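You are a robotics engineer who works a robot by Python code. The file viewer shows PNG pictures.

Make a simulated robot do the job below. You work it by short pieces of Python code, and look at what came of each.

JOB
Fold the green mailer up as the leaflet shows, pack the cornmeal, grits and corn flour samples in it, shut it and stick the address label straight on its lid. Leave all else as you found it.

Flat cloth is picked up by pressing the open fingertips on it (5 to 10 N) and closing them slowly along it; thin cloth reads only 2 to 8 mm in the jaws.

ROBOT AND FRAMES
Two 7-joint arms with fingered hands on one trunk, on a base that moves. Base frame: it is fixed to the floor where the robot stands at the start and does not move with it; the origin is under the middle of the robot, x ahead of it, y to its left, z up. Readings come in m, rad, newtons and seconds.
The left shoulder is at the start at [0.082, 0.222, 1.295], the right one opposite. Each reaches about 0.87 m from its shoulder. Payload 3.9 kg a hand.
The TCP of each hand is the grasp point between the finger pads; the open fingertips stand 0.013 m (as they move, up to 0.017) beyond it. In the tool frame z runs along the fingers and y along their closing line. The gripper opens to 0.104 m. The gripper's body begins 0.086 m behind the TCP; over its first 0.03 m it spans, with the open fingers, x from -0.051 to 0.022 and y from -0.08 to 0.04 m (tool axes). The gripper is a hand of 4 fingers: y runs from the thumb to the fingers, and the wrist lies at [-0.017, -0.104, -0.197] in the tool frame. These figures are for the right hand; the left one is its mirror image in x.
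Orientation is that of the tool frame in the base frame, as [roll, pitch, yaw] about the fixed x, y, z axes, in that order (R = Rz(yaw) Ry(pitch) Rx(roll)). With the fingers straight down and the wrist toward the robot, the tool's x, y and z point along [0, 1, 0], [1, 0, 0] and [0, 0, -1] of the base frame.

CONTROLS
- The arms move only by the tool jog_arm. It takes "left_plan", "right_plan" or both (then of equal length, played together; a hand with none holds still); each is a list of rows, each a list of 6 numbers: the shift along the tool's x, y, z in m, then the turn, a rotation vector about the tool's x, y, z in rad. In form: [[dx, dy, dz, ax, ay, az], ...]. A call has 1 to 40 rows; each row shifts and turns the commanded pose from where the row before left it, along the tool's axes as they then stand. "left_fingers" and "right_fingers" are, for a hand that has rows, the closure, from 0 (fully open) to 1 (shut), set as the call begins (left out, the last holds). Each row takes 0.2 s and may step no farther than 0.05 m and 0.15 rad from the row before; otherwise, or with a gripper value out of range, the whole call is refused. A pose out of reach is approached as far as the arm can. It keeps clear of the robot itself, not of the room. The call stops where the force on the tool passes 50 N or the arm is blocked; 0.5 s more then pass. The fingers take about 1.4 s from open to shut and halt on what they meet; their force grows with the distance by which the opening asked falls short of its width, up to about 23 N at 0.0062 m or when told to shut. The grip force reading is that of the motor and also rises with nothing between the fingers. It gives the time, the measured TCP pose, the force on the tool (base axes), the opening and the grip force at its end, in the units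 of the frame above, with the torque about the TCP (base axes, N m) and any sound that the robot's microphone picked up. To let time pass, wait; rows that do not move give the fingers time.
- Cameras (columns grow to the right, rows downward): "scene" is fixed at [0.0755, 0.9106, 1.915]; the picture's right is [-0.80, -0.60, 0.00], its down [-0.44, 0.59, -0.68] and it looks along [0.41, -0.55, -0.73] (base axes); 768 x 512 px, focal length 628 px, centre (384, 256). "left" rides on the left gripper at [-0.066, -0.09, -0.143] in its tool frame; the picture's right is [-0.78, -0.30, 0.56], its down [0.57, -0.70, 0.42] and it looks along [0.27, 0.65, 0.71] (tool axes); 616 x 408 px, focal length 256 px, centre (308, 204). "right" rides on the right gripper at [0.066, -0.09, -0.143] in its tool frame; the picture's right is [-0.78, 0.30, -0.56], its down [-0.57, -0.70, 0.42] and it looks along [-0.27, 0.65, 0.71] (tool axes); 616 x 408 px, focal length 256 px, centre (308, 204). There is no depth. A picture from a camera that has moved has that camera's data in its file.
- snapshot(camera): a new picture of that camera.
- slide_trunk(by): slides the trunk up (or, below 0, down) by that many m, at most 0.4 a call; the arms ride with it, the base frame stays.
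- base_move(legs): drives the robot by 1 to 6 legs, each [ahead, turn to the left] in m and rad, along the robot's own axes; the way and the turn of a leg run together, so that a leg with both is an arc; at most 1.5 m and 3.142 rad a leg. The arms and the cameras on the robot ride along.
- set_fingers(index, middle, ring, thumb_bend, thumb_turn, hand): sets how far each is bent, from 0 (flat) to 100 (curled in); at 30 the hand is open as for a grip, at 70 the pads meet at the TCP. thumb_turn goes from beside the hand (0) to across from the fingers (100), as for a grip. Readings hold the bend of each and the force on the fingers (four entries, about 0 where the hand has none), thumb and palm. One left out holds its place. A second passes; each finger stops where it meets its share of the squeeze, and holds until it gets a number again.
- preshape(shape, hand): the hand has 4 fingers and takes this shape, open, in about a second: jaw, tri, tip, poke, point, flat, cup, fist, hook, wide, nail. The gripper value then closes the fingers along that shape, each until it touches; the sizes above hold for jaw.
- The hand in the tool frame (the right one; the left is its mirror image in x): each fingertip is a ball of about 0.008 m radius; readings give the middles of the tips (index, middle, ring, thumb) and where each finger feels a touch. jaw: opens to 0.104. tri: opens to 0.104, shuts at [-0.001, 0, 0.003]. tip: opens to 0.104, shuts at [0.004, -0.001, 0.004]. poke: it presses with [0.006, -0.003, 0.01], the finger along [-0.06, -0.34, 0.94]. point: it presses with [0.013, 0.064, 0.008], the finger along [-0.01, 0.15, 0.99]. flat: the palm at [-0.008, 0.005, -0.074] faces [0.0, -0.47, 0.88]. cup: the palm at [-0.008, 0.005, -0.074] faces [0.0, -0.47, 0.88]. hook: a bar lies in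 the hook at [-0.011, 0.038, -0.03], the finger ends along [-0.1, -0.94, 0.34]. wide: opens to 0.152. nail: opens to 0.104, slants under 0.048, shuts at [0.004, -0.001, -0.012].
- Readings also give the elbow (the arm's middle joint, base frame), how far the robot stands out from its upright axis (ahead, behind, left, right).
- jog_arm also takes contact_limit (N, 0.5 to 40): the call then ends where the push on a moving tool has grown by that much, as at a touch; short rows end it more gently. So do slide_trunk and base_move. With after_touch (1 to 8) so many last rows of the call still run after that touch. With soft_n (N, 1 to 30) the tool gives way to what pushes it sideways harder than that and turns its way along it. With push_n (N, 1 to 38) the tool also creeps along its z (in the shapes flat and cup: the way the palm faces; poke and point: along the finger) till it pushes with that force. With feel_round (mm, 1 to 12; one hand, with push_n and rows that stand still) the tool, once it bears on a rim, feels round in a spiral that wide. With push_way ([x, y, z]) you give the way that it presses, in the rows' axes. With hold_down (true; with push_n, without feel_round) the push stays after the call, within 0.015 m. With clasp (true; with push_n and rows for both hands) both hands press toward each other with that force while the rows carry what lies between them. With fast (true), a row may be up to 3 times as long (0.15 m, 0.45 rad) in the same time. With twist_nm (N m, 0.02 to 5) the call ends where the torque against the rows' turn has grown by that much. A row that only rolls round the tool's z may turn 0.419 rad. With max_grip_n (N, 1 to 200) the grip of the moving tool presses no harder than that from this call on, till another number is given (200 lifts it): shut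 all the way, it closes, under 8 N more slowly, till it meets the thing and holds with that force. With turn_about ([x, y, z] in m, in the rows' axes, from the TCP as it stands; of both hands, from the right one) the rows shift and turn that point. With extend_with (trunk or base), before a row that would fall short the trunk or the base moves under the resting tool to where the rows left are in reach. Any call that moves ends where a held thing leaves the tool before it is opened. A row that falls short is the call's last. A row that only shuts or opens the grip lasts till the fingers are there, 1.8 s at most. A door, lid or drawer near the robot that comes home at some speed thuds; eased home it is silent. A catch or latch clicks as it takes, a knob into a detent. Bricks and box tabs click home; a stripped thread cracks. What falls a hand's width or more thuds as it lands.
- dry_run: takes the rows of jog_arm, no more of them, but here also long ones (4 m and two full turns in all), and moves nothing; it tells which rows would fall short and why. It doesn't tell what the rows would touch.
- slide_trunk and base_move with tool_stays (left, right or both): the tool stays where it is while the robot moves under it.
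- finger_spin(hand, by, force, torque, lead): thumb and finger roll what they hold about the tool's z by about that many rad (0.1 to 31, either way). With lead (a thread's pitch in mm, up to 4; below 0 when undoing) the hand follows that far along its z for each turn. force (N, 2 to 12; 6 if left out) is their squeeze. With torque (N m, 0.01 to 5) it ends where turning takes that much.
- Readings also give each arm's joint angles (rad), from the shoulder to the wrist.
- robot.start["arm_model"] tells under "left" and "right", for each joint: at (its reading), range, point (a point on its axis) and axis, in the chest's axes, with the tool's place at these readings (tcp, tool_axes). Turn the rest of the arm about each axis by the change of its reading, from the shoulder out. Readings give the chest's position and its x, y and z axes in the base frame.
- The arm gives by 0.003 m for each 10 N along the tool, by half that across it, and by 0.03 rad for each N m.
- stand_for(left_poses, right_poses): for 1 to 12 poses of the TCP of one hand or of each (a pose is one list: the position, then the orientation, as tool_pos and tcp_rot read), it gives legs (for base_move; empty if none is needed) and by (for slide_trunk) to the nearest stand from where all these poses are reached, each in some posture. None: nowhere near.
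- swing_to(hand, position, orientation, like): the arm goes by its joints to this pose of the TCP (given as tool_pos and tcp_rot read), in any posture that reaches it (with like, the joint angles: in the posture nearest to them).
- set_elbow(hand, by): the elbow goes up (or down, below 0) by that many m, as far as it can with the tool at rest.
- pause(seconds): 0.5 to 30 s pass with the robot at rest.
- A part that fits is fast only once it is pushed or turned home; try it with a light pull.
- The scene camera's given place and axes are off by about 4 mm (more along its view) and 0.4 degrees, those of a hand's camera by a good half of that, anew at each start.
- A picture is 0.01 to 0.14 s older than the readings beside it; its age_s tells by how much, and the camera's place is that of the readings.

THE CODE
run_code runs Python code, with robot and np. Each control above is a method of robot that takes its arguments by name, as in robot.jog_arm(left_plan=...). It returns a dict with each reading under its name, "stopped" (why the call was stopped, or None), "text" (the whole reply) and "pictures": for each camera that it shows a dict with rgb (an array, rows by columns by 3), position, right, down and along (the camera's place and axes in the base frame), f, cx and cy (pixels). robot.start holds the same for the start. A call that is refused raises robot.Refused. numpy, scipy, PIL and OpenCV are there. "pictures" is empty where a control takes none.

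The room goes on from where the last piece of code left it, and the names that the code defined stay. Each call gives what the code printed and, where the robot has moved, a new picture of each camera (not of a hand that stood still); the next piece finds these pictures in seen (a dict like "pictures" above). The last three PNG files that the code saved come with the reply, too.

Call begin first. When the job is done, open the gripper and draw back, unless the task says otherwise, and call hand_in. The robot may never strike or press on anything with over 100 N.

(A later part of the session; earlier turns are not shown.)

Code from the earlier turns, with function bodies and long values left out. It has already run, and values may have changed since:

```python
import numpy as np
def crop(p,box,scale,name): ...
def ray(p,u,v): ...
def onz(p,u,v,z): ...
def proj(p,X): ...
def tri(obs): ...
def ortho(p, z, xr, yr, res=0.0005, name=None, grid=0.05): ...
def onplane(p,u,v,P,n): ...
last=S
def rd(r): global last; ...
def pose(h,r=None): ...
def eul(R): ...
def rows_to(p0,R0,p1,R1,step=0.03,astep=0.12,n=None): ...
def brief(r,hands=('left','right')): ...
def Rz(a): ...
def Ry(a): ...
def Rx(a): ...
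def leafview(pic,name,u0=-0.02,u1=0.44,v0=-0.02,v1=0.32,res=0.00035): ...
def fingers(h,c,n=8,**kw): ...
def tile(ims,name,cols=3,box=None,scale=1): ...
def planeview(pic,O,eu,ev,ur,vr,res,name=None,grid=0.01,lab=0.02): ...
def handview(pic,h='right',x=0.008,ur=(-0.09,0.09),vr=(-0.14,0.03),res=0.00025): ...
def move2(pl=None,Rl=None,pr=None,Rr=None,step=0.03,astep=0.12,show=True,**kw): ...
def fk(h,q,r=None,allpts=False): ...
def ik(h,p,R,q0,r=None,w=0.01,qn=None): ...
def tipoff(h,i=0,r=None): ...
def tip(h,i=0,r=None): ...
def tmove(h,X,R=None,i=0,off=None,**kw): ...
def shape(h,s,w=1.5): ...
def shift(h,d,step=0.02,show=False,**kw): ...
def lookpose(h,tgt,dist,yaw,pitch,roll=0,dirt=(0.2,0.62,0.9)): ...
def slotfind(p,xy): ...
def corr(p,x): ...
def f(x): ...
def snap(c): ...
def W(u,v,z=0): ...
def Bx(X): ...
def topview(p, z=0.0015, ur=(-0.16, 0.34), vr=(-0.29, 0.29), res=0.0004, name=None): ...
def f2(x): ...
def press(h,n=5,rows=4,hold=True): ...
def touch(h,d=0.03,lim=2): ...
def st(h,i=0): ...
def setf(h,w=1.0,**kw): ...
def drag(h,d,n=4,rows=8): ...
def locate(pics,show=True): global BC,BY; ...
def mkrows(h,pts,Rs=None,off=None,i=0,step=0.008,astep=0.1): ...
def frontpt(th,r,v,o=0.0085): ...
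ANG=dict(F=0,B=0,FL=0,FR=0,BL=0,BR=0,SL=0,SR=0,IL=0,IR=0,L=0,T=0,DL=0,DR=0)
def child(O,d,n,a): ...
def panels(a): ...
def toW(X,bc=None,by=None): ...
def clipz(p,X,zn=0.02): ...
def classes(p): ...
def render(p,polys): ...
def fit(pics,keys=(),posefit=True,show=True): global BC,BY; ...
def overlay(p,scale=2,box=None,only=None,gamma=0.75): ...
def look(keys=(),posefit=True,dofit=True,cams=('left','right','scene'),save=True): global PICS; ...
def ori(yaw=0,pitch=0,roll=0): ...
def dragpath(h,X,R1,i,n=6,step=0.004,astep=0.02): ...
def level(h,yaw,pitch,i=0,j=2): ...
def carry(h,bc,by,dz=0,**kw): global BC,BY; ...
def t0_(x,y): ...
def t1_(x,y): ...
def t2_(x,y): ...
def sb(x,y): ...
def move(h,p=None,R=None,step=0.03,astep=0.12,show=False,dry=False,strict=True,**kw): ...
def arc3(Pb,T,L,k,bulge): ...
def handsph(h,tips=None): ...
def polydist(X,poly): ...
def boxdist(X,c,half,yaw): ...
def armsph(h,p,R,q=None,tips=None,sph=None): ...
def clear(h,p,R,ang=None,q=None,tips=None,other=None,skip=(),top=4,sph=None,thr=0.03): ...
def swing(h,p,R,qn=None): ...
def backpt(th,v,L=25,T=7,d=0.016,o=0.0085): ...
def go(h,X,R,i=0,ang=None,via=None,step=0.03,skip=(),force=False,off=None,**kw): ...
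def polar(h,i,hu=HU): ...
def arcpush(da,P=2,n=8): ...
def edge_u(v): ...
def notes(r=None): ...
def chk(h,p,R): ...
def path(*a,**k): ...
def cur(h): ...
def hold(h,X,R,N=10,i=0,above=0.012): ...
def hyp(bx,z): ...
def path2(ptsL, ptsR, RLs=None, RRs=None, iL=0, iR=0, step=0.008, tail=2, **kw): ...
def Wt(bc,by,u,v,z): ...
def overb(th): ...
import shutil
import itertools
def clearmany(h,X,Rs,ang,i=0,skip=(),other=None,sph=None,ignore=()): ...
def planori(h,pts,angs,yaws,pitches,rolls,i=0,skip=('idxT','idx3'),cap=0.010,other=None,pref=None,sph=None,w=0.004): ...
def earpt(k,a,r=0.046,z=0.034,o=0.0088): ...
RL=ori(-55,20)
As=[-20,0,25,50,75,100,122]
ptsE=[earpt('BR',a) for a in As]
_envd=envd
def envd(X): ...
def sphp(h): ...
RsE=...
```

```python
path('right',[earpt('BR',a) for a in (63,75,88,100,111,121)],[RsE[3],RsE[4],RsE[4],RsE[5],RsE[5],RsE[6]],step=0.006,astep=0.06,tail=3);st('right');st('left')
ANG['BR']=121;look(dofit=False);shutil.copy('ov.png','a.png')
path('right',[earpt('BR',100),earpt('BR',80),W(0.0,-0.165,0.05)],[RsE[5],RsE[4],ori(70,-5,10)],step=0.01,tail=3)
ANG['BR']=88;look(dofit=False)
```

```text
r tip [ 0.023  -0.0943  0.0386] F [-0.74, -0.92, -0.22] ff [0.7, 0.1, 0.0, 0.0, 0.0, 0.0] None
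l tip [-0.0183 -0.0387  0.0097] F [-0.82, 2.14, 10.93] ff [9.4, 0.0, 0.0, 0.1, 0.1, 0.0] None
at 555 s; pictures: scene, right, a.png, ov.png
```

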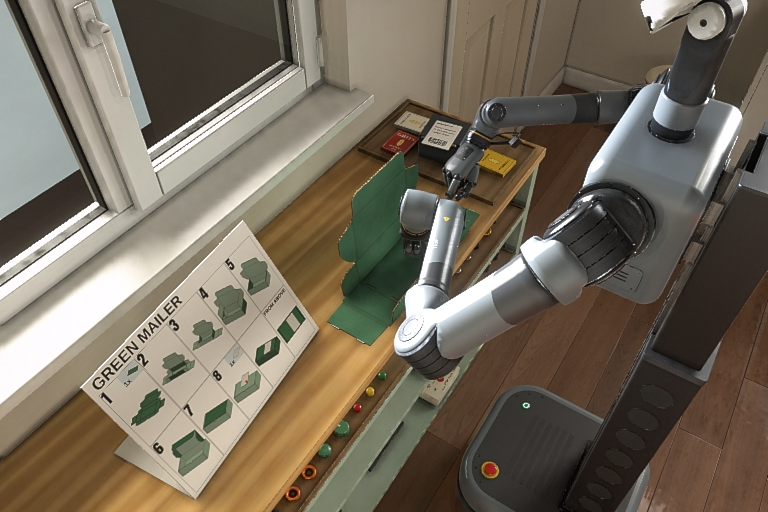

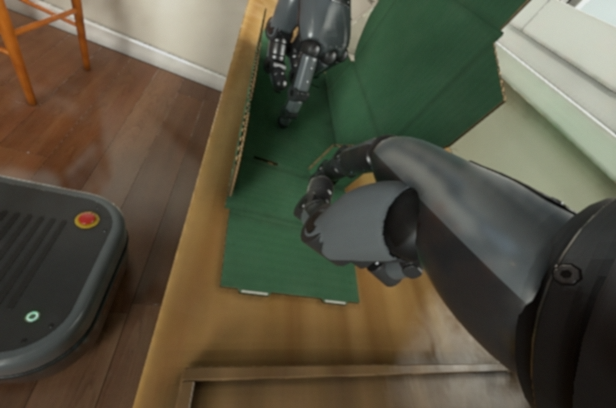

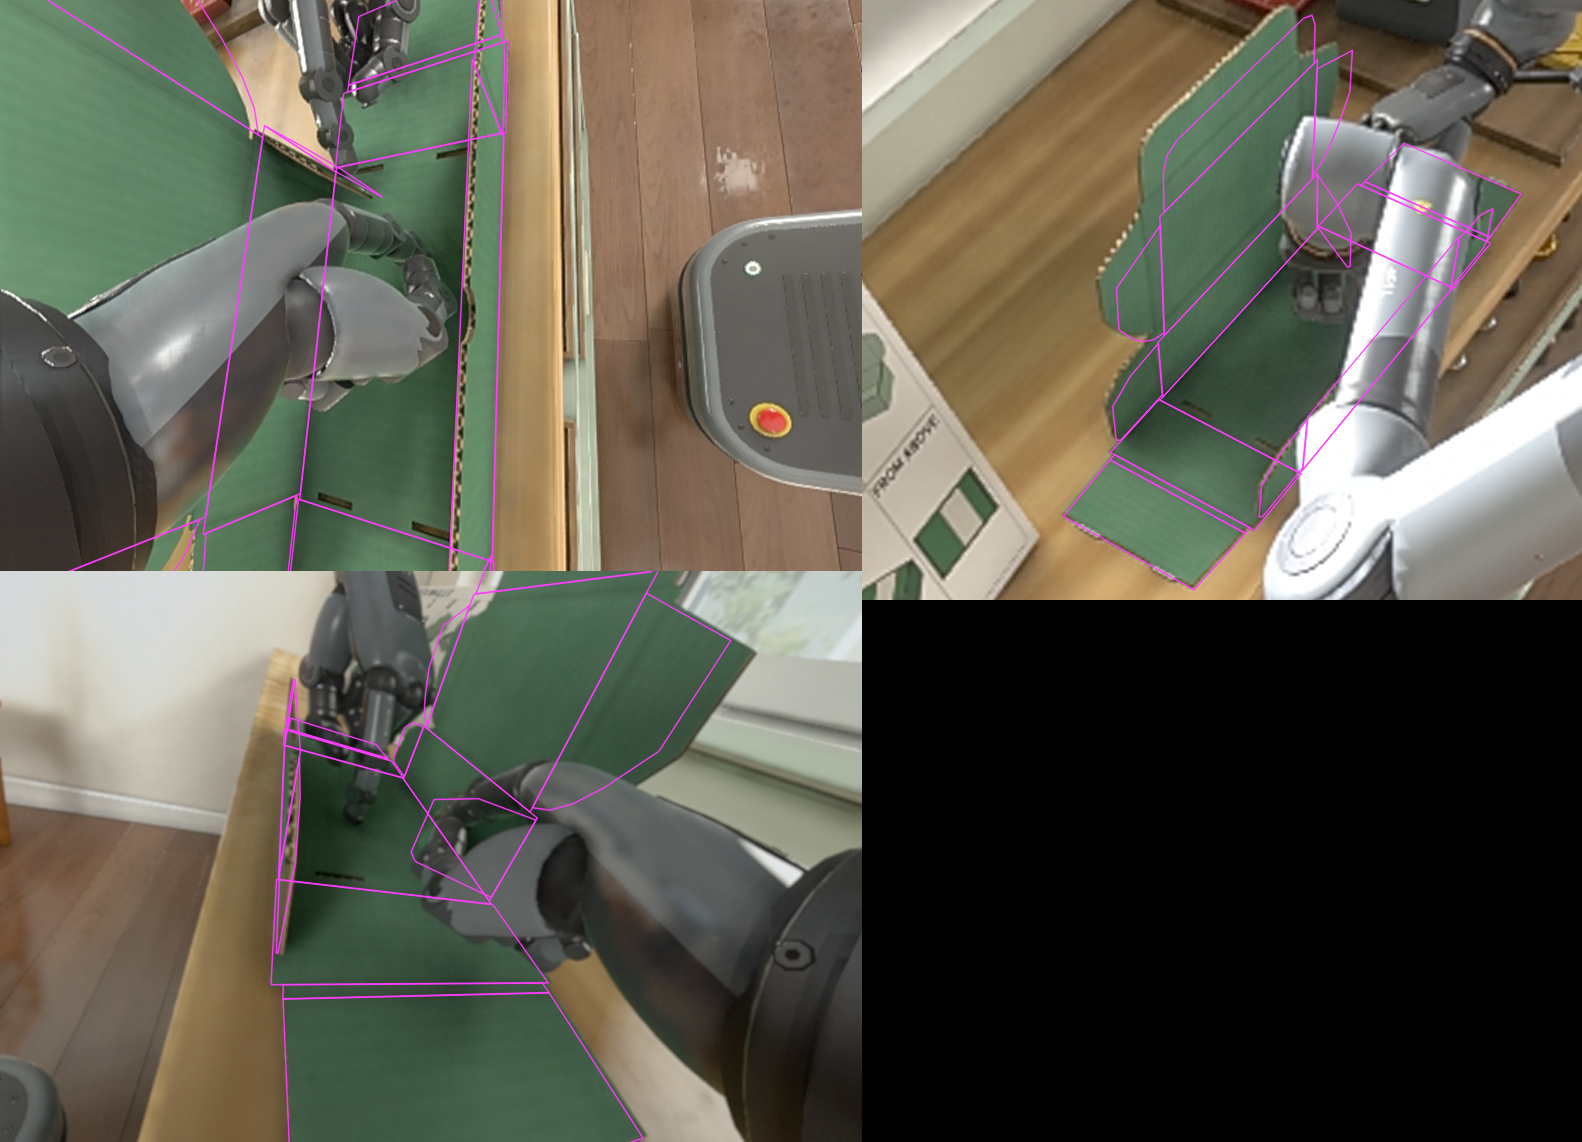

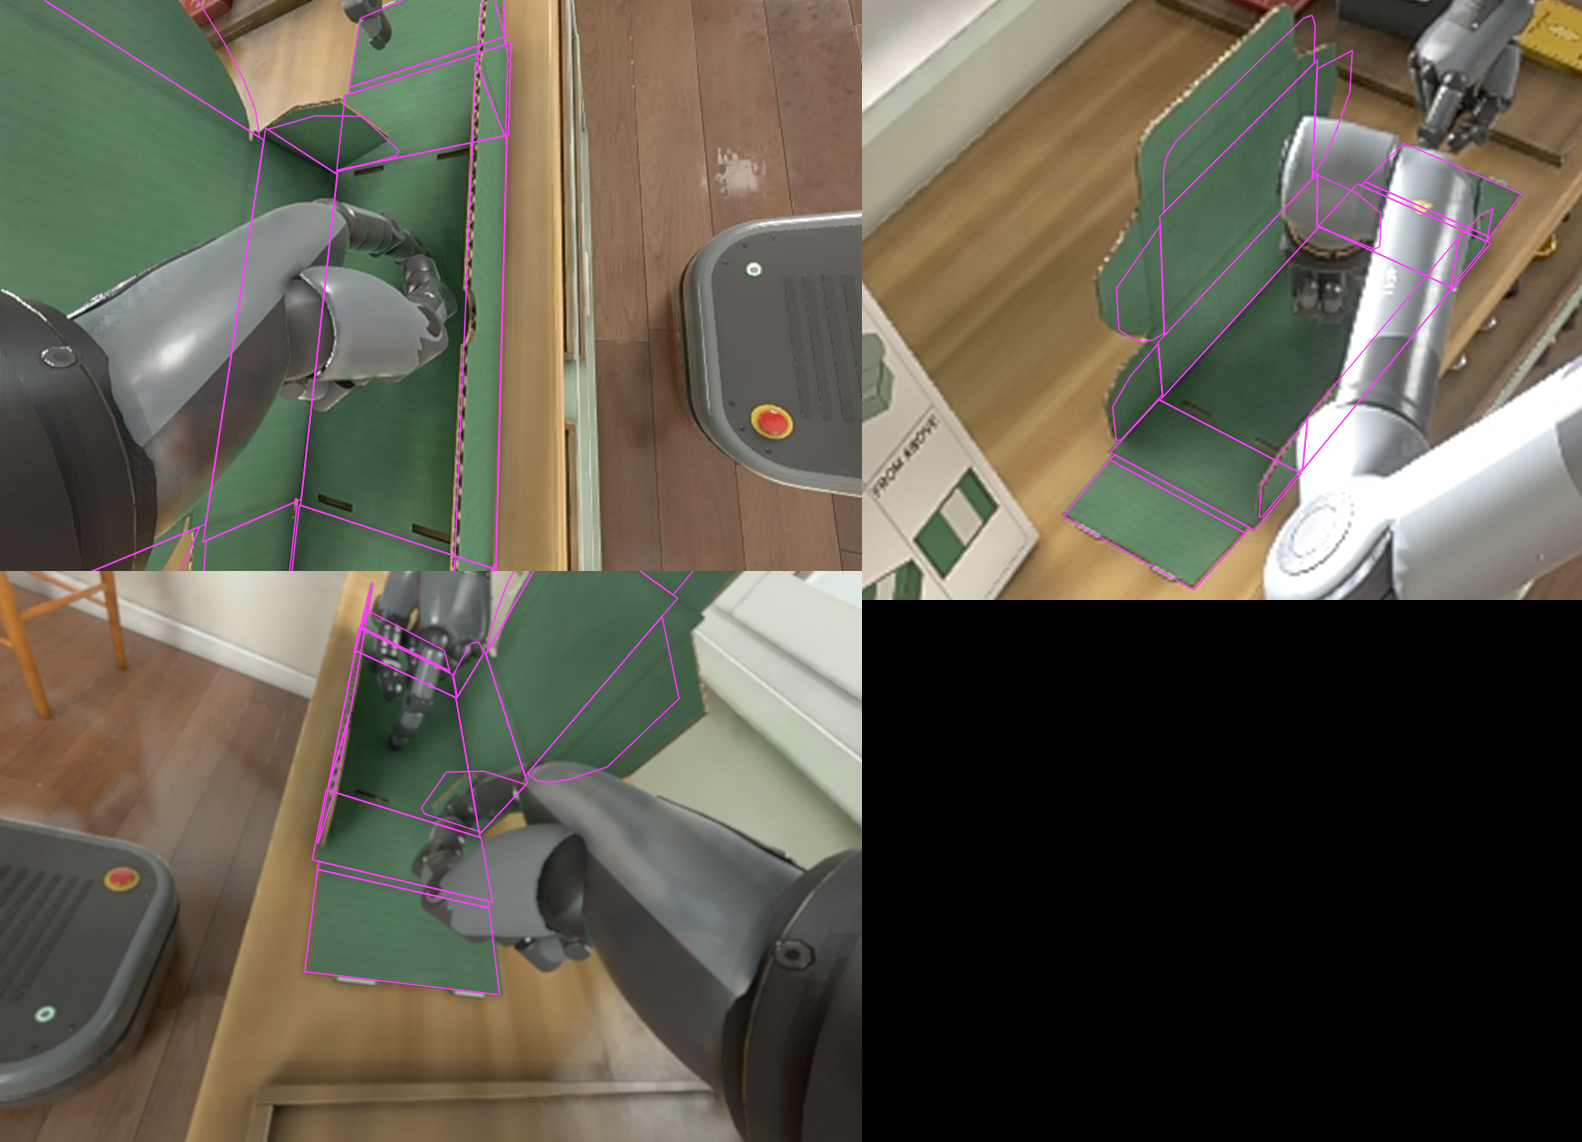

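```python
ANG.update(B=84,BR=80)
look(['B','L','BR'],save=False)
rd(robot.pause(seconds=20))
look(['B','L','BR'])
```

```text
BC [0.632 0.059 0.8  ] BY 2.90 moved [ 1.9 -1.1] {'B': 84.0, 'L': 0.0, 'BR': 81.0}
BC [0.632  0.0585 0.8   ] BY 2.90 moved [-0.  -0.5] {'B': 84.0, 'L': 0.0, 'BR': 82.0}
at 575 s; pictures: scene, ov.png
```

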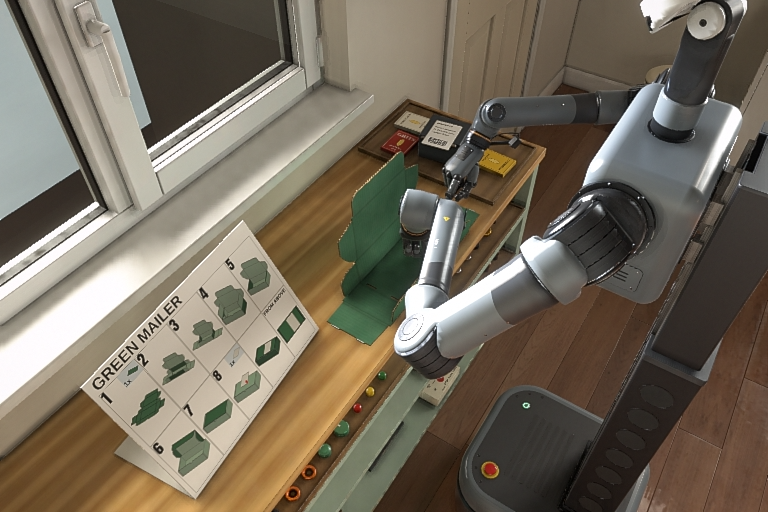

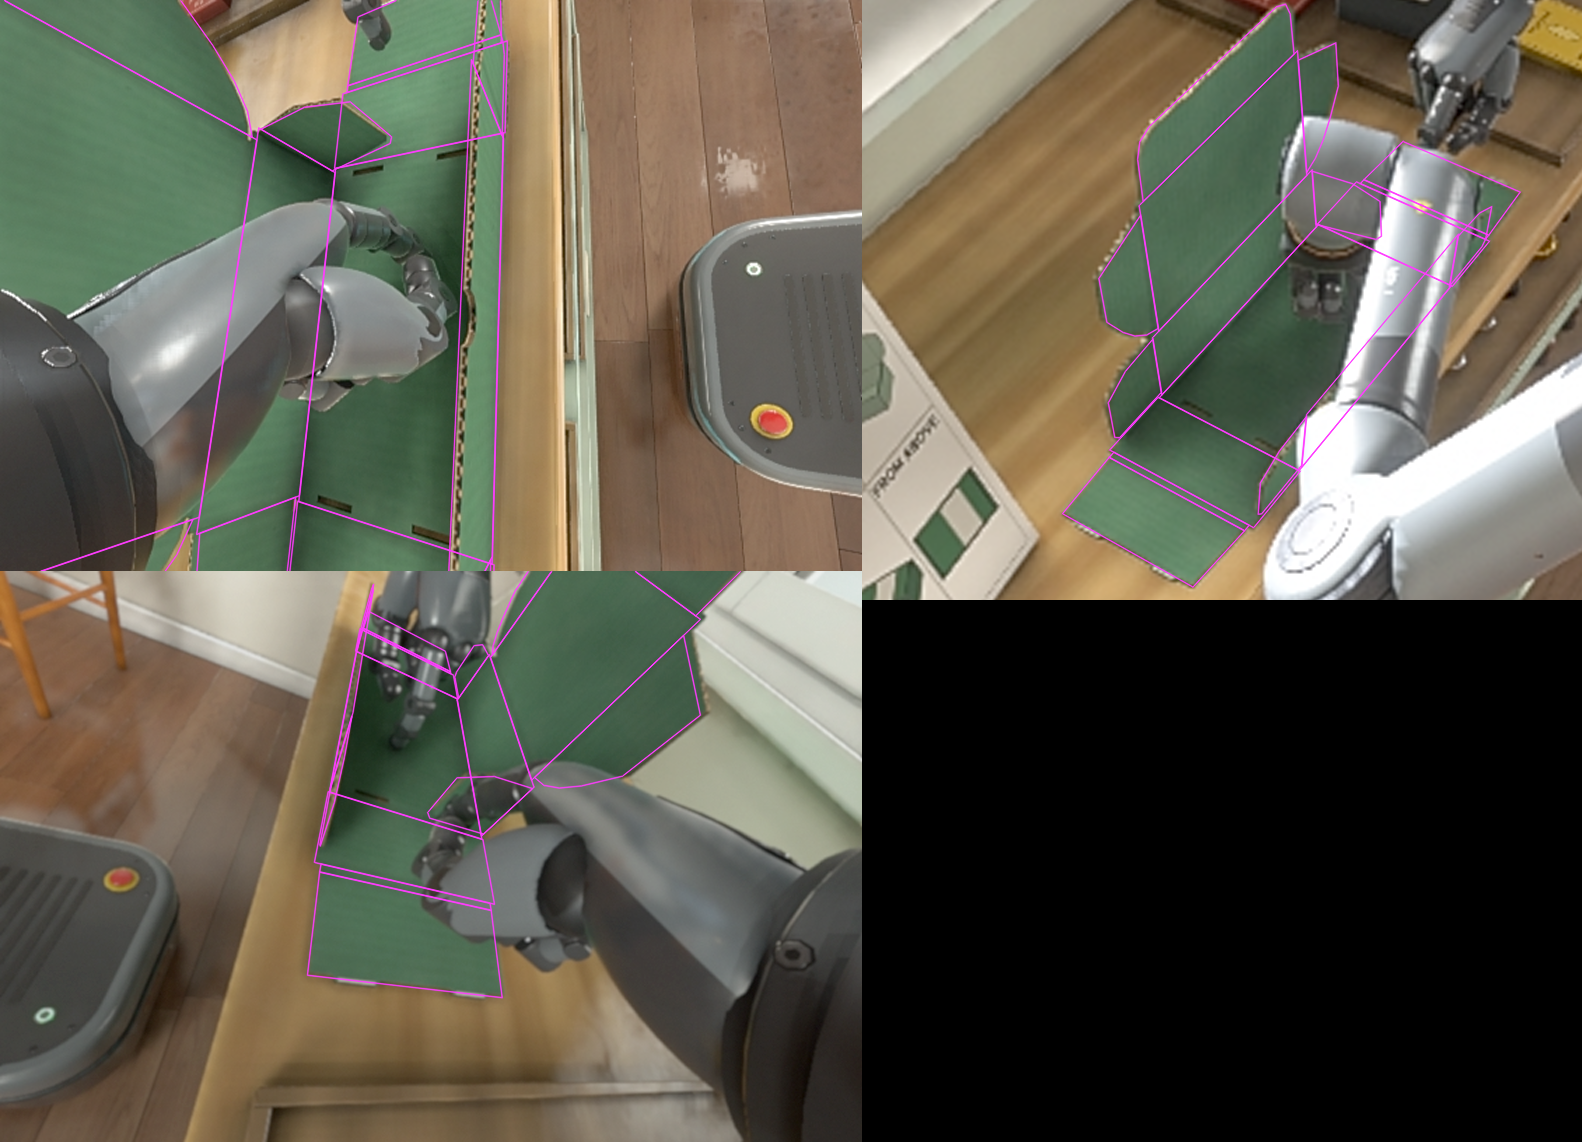

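```python
path('right',[earpt('BR',a) for a in (72,90,105,118,129)],[RsE[4],RsE[4],RsE[5],RsE[6],RsE[6]],step=0.008,astep=0.06,tail=3);st('right');st('left')
path('right',[earpt('BR',105),earpt('BR',80),W(0.0,-0.19,0.06)],[RsE[5],RsE[4],ori(70,-5,10)],step=0.01,tail=3)
ANG['BR']=89;look(['B','L','BR'],save=False)
As=[-20,0,25,50,75,100,115,129]
ptsF=[earpt('FR',a) for a in As]
RsF=planori('right',ptsF,[{'FR':max(a,0)} for a in As],range(0,121,15),range(-40,21,15),(-20,0,20),other=cur('left'),pref=(60,0,0),sph=sphp('right'))
```

```text
r tip [ 0.0261 -0.0884  0.0412] F [0.09, -0.79, -0.05] ff [0.9, 0.0, 0.1, 0.1, 0.0, 0.0] None
l tip [-0.0194 -0.0368  0.0098] F [-0.86, 1.15, 11.55] ff [11.8, 0.1, 0.0, 0.1, 0.0, 0.1] None
BC [0.631  0.0585 0.8   ] BY 2.90 moved [-1.   0.1] {'B': 82.0, 'L': 1.0, 'BR': 92.0}
[-0.09  -0.153  0.034] [ 75. -25. -20.] q [-0.5  0.8 -0.2  2.1  1.7 -0.6 -1.6] 0.0 0.0 FR-idx2:26 table-th2:30
[-0.074 -0.159  0.035] [ 75. -25. -20.] q [-0.4  0.8 -0.2  2.1  1.7 -0.6 -1.6] 0.0 0.0 FR-idx2:11 table-th2:25
[-0.054 -0.158  0.035] [ 75. -25. -20.] q [-0.3  0.8 -0.2  2.   1.7 -0.6 -1.5] 0.0 0.0 FR-idx2:12 table-th2:25
[-0.036 -0.149  0.036] [ 75. -25.   0.] q [-0.1  0.8 -0.3  1.8  1.8 -1.  -1.4] 0.0 0.0 FR-idx2:10 IR-th2:27
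[-0.024 -0.133  0.036] [ 75. -25.   0.] q [-0.   0.8 -0.3  1.8  1.8 -0.9 -1.3] 0.0 0.0 FR-idx2:11 IR-th2:27
[-0.019 -0.114  0.037] [ 75. -25.   0.] q [ 0.   0.8 -0.4  1.8  1.7 -0.9 -1.3] 0.0 0.0 FR-idx2:11 SR-th2:27
[-0.02  -0.102  0.037] [ 75. -25.   0.] q [ 0.   0.8 -0.4  1.8  1.7 -0.9 -1.3] 0.0 0.0 FR-idx2:10 SR-th2:27
[-0.024 -0.091  0.036] [ 75. -25.   0.] q [ 0.   0.7 -0.4  1.8  1.7 -0.9 -1.2] 0.0 0.0 FR-idx2:9 F-thT:20
at 583 s; pictures: scene, right
```

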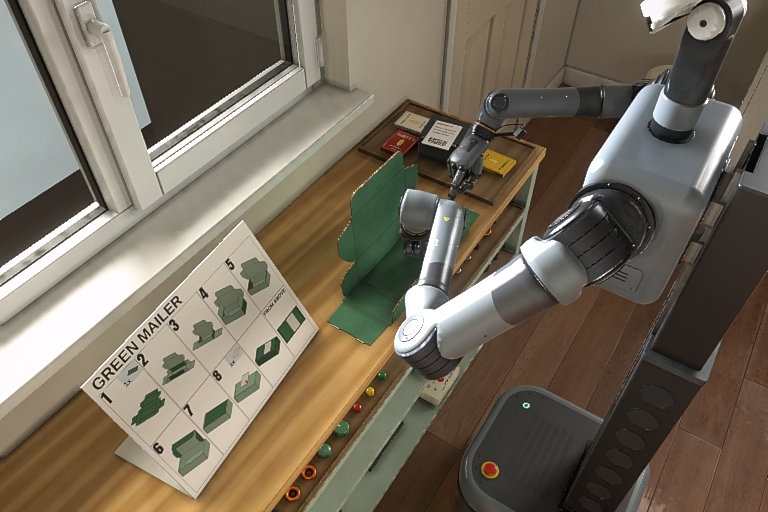

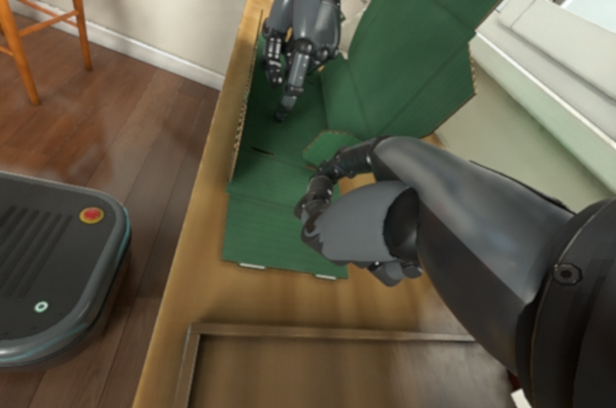

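```python
go('right',ptsF[0],RsF[0],via=[W(-0.02,-0.21,0.07),W(-0.10,-0.2,0.05)])
path('right',ptsF[1:-1]+[earpt('FR',127)],RsF[1:],step=0.006,astep=0.06,tail=3);st('right');st('left')
path('right',[earpt('FR',105),earpt('FR',80),W(-0.01,-0.2,0.07)],[RsF[5],RsF[4],ori(75,-5,10)],step=0.01,tail=3)
ANG['FR']=89;look(['B','L','BR','FR'])
```

```text
r tip [-0.021  -0.0944  0.0347] F [0.5, -0.89, 0.53] ff [0.8, 0.0, 0.0, 0.0, 0.1, 0.0] None
l tip [-0.018  -0.0382  0.0116] F [-0.42, 0.98, 10.94] ff [11.6, 0.0, 0.0, 0.0, 0.0, 0.0] None
BC [0.63   0.0595 0.8   ] BY 2.90 moved [-0.9  1. ] {'B': 82.0, 'L': 1.0, 'BR': 91.0, 'FR': 89.0}
at 596 s; pictures: scene, right, left, ov.png
```

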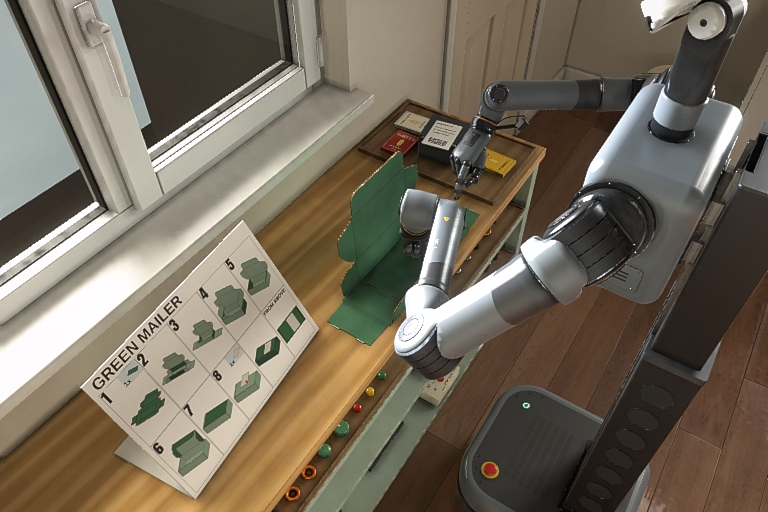

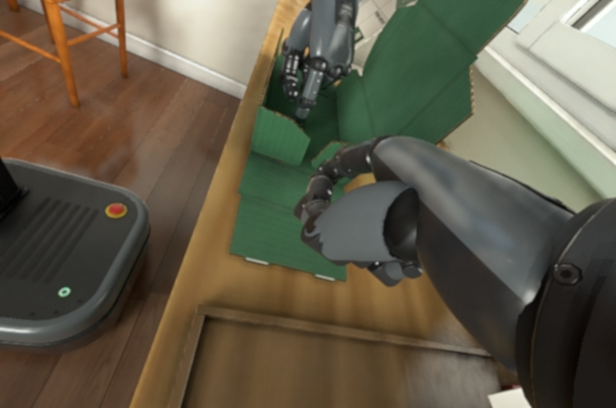

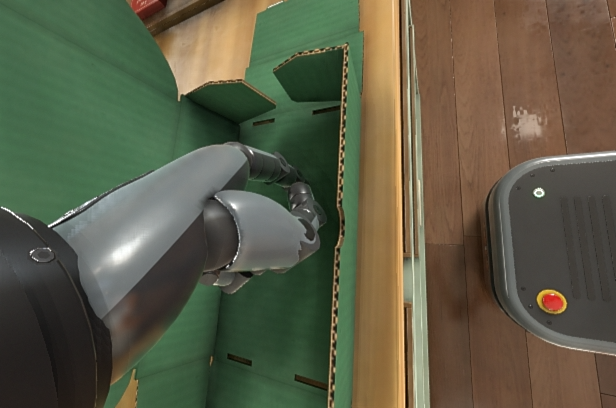

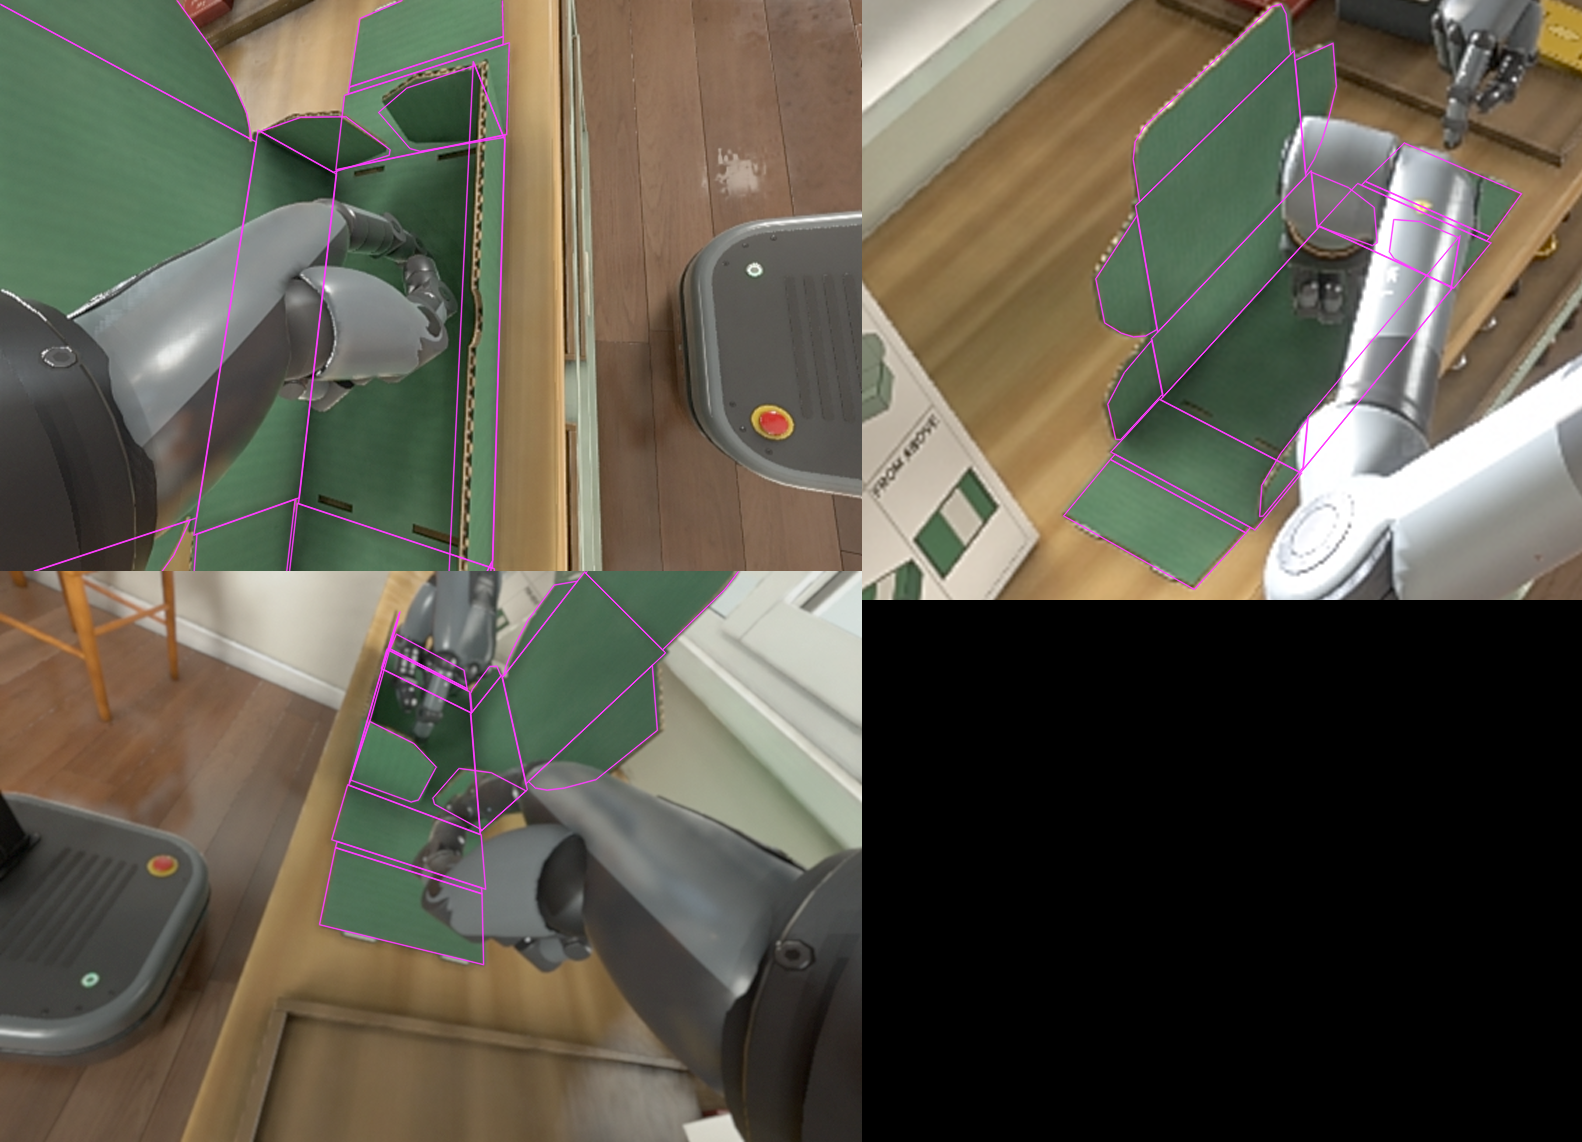

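```python
ANG['F']=85
shift('left',[0,0,0.10])
go('left',W(-0.03,0.2,0.12),ori(-60,5))
RR=ori(55,20)
go('right',W(-0.02,0.03,0.035),RR,via=[W(-0.02,-0.15,0.13),W(-0.02,0.03,0.11)])
hold('right',W(-0.02,0.03,0),RR,11)
look(['B'],save=False)
AsB=[-20,0,25,50,75,100,115,128]
ptsE=[earpt('BL',a) for a in AsB]
RsE=planori('left',ptsE,[{'BL':max(a,0)} for a in AsB],range(-120,-29,15),range(-40,21,15),(-20,0,20),other=cur('right'),pref=(-65,0,0),sph=sphp('left'))
```

```text
r tip [-0.0198  0.0309  0.0089] F [-1.38, -2.3, 9.67] ff [10.9, 0.1, 0.0, 0.0, 0.0, 0.0] None
BC [0.631 0.059 0.8  ] BY 2.50 moved [ 1.  -0.5] {'B': 82.0}
[0.093 0.153 0.031] [-45.  20. -20.] q [ 0.6  0.9 -0.8  1.5  1.4 -1.2 -0.2] 0.0 0.0 BL-thT:11 leaf-palm:19
[0.078 0.159 0.033] [-45.  20. -20.] q [ 0.6  0.9 -0.7  1.5  1.4 -1.2 -0.2] 0.0 0.0 BL-idx2:10 DL-palm:19
[0.058 0.158 0.036] [-45.  20. -20.] q [ 0.5  1.  -0.7  1.6  1.4 -1.2 -0.1] 0.0 0.0 BL-idx2:10 DL-idx1:15
[0.04  0.149 0.039] [-45.   5. -20.] q [ 0.3  1.  -0.6  1.8  1.5 -1.  -0.3] 0.0 0.0 BL-idx2:10 DL-idx1:29
[0.027 0.133 0.041] [-45. -10. -20.] q [ 0.1  1.  -0.5  1.8  1.6 -0.8 -0.6] 0.0 0.0 BL-idx2:11
[0.023 0.114 0.041] [-45. -10. -20.] q [ 0.1  1.  -0.5  1.8  1.6 -0.8 -0.5] 0.0 0.0 BL-idx2:11
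[0.024 0.102 0.041] [-45. -10. -20.] q [ 0.1  0.9 -0.5  1.8  1.5 -0.8 -0.5] 0.0 0.0 BL-idx2:11
[0.028 0.092 0.04 ] [-45. -10. -20.] q [ 0.1  0.9 -0.5  1.8  1.5 -0.8 -0.5] 0.0 0.0 BL-idx2:10
at 610 s; pictures: scene, right, left
```

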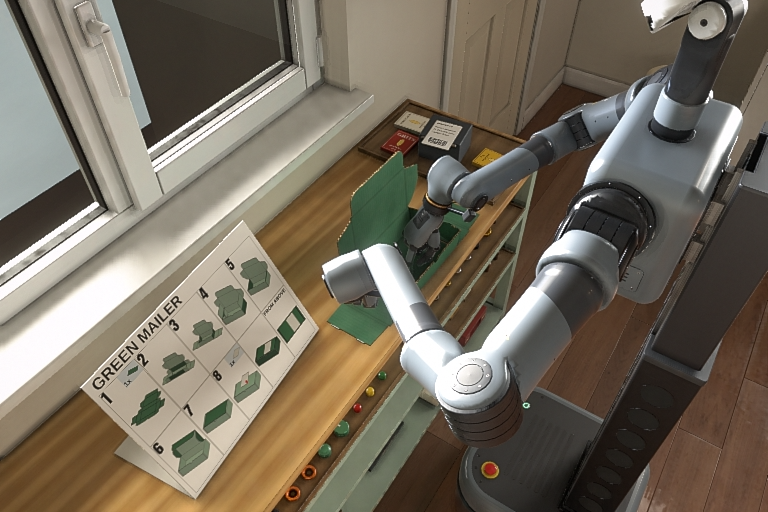

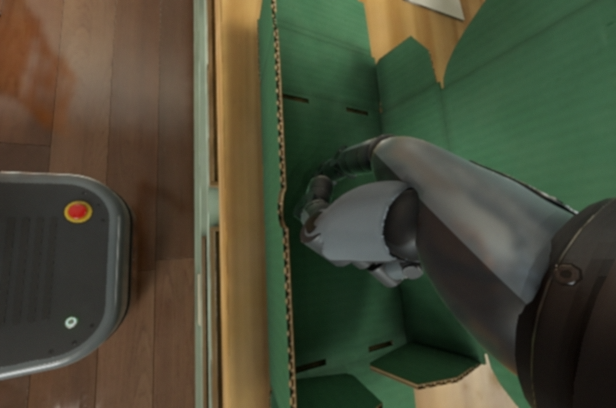

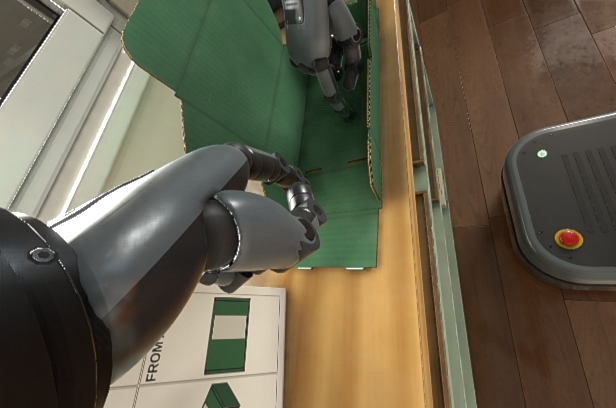

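```python
go('left',ptsE[0],RsE[0],via=[W(0.03,0.20,0.11),W(0.10,0.19,0.09)])
ANG['B']=85
pp=[earpt('BL',a) for a in AsB];ANG['B']=82;pp[-2:]=[earpt('BL',115),earpt('BL',128)]
path('left',pp[1:],RsE[1:],step=0.006,astep=0.06,tail=3);st('left');st('right')
path('left',[earpt('BL',105),earpt('BL',80),W(-0.005,0.2,0.08)],[RsE[5],RsE[4],ori(-65,0,-10)],step=0.01,tail=3)
ANG['BL']=89;look(['B','L','BL'])
ptsF=[earpt('FL',a) for a in AsB]
RsF=planori('left',ptsF,[{'FL':max(a,0)} for a in AsB],range(-120,1,15),range(-40,21,15),(-20,0,20),other=cur('right'),pref=(-60,0,0),sph=sphp('left'))
```

```text
l tip [0.0275 0.0939 0.0397] F [-0.66, 1.24, 0.29] ff [1.1, 0.1, 0.1, 0.0, 0.1, 0.0] None
r tip [-0.0212  0.0325  0.0123] F [-1.38, -2.38, 11.23] ff [9.8, 0.0, 0.0, 0.1, 0.1, 0.0] None
BC [0.631 0.058 0.8  ] BY 2.90 moved [-0. -1.] {'B': 82.0, 'L': 3.0, 'BL': 83.0}
[-0.091  0.153  0.033] [-75. -25.  20.] q [-0.4  0.8 -0.1  2.   1.8 -0.8 -1.7] 0.0 0.0 FL-idx2:25 table-th2:27
[-0.076  0.159  0.034] [-75. -25.  20.] q [-0.4  0.8 -0.1  2.   1.9 -0.8 -1.7] 0.0 0.0 FL-idx2:10 table-th2:23
[-0.056  0.158  0.036] [-75. -25.  20.] q [-0.3  0.8 -0.1  1.9  1.8 -0.8 -1.7] 0.0 0.0 FL-idx2:12 table-th2:25
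[-0.038  0.149  0.037] [-75. -25.   0.] q [-0.   0.8 -0.3  1.7  1.9 -1.1 -1.5] 0.0 0.0 FL-idx2:10 IL-th2:28
[-0.025  0.133  0.039] [-75. -25.   0.] q [ 0.   0.8 -0.3  1.7  1.9 -1.1 -1.4] 0.0 0.0 FL-idx2:11 IL-th2:29
[-0.021  0.114  0.039] [-75. -25.   0.] q [ 0.   0.8 -0.3  1.7  1.8 -1.  -1.4] 0.0 0.0 FL-idx2:11 SL-th2:30
[-0.022  0.102  0.039] [-75. -25.   0.] q [ 0.   0.8 -0.3  1.7  1.8 -1.  -1.4] 0.0 0.0 FL-idx2:11 SL-th2:30
[-0.026  0.092  0.039] [-75. -25.   0.] q [ 0.   0.8 -0.4  1.7  1.8 -1.  -1.4] 0.0 0.0 FL-idx2:10 F-thT:21
at 625 s; pictures: scene, left, ov.png
```

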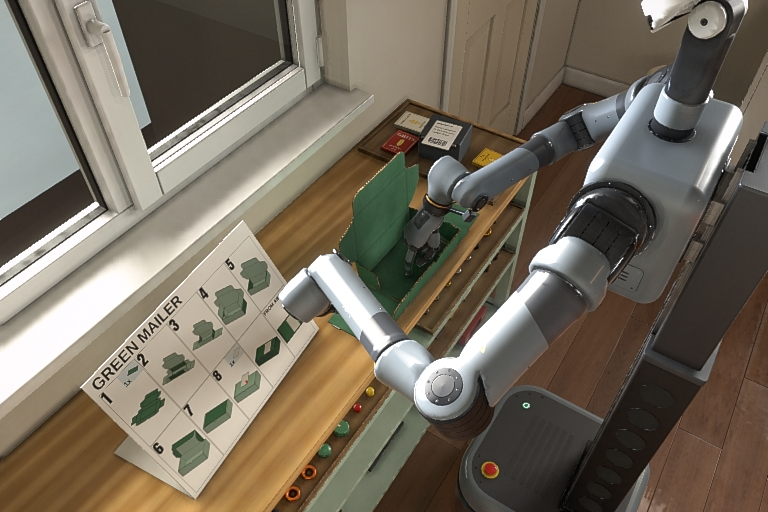

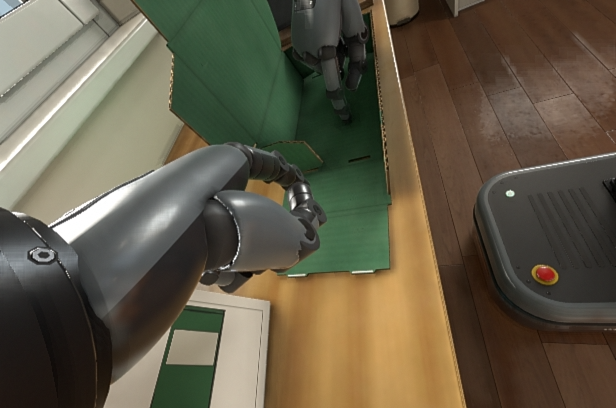

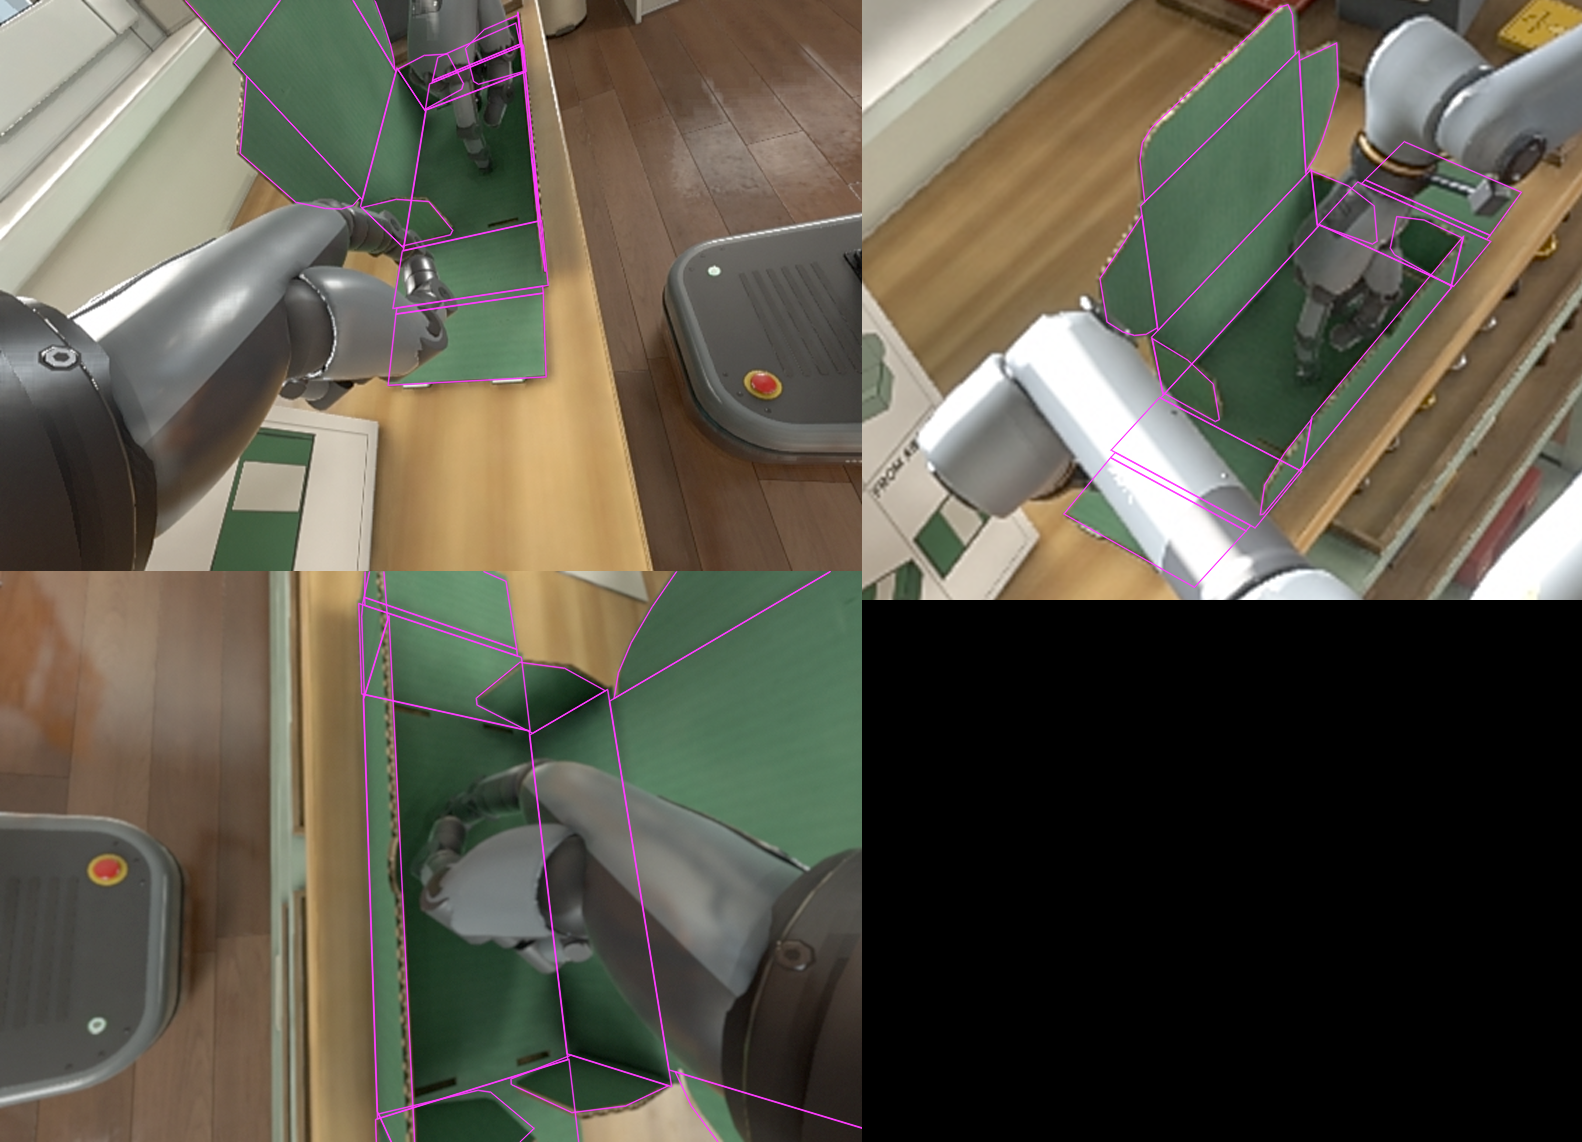

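```python
path('left',[earpt('BL',a) for a in (72,90,105,120,135)],[RsE[4],RsE[4],RsE[5],RsE[6],ori(-50,-15,-20)],step=0.008,astep=0.06,tail=3);st('left')
path('left',[earpt('BL',105),earpt('BL',80),W(-0.005,0.2,0.08)],[RsE[5],RsE[4],ori(-65,0,-10)],step=0.01,tail=3)
ANG['BL']=89;look(['B','L','BL'],save=False)
go('left',ptsF[0],RsF[0],via=[W(-0.04,0.215,0.07),W(-0.10,0.2,0.05)])
path('left',ptsF[1:-1]+[earpt('FL',131)],RsF[1:],step=0.006,astep=0.06,tail=3);st('left');st('right')
path('left',[earpt('FL',105),earpt('FL',80),W(-0.02,0.2,0.09)],[RsF[5],RsF[4],ori(-65,5,-10)],step=0.01,tail=3)
ANG['FL']=89;look(['B','L','BL','FL'])
```

```text
l tip [0.0326 0.0849 0.0395] F [-0.52, 1.11, -0.06] ff [1.1, 0.0, 0.0, 0.1, 0.0, 0.0] None
BC [0.6305 0.058  0.8   ] BY 2.90 moved [-0.5  0. ] {'B': 82.0, 'L': -1.0, 'BL': 92.0}
l tip [-0.0262  0.0894  0.0371] F [0.18, 0.83, 0.07] ff [0.9, 0.0, 0.0, 0.0, 0.1, 0.0] None
r tip [-0.0182  0.0354  0.0111] F [-0.72, -2.19, 10.9] ff [11.1, 0.0, 0.0, 0.1, 0.1, 0.0] None
BC [0.6315 0.058  0.8   ] BY 2.90 moved [ 1.  -0.1] {'B': 82.0, 'L': -1.0, 'BL': 92.0, 'FL': 89.0}
at 648 s; pictures: scene, left, ov.png
```

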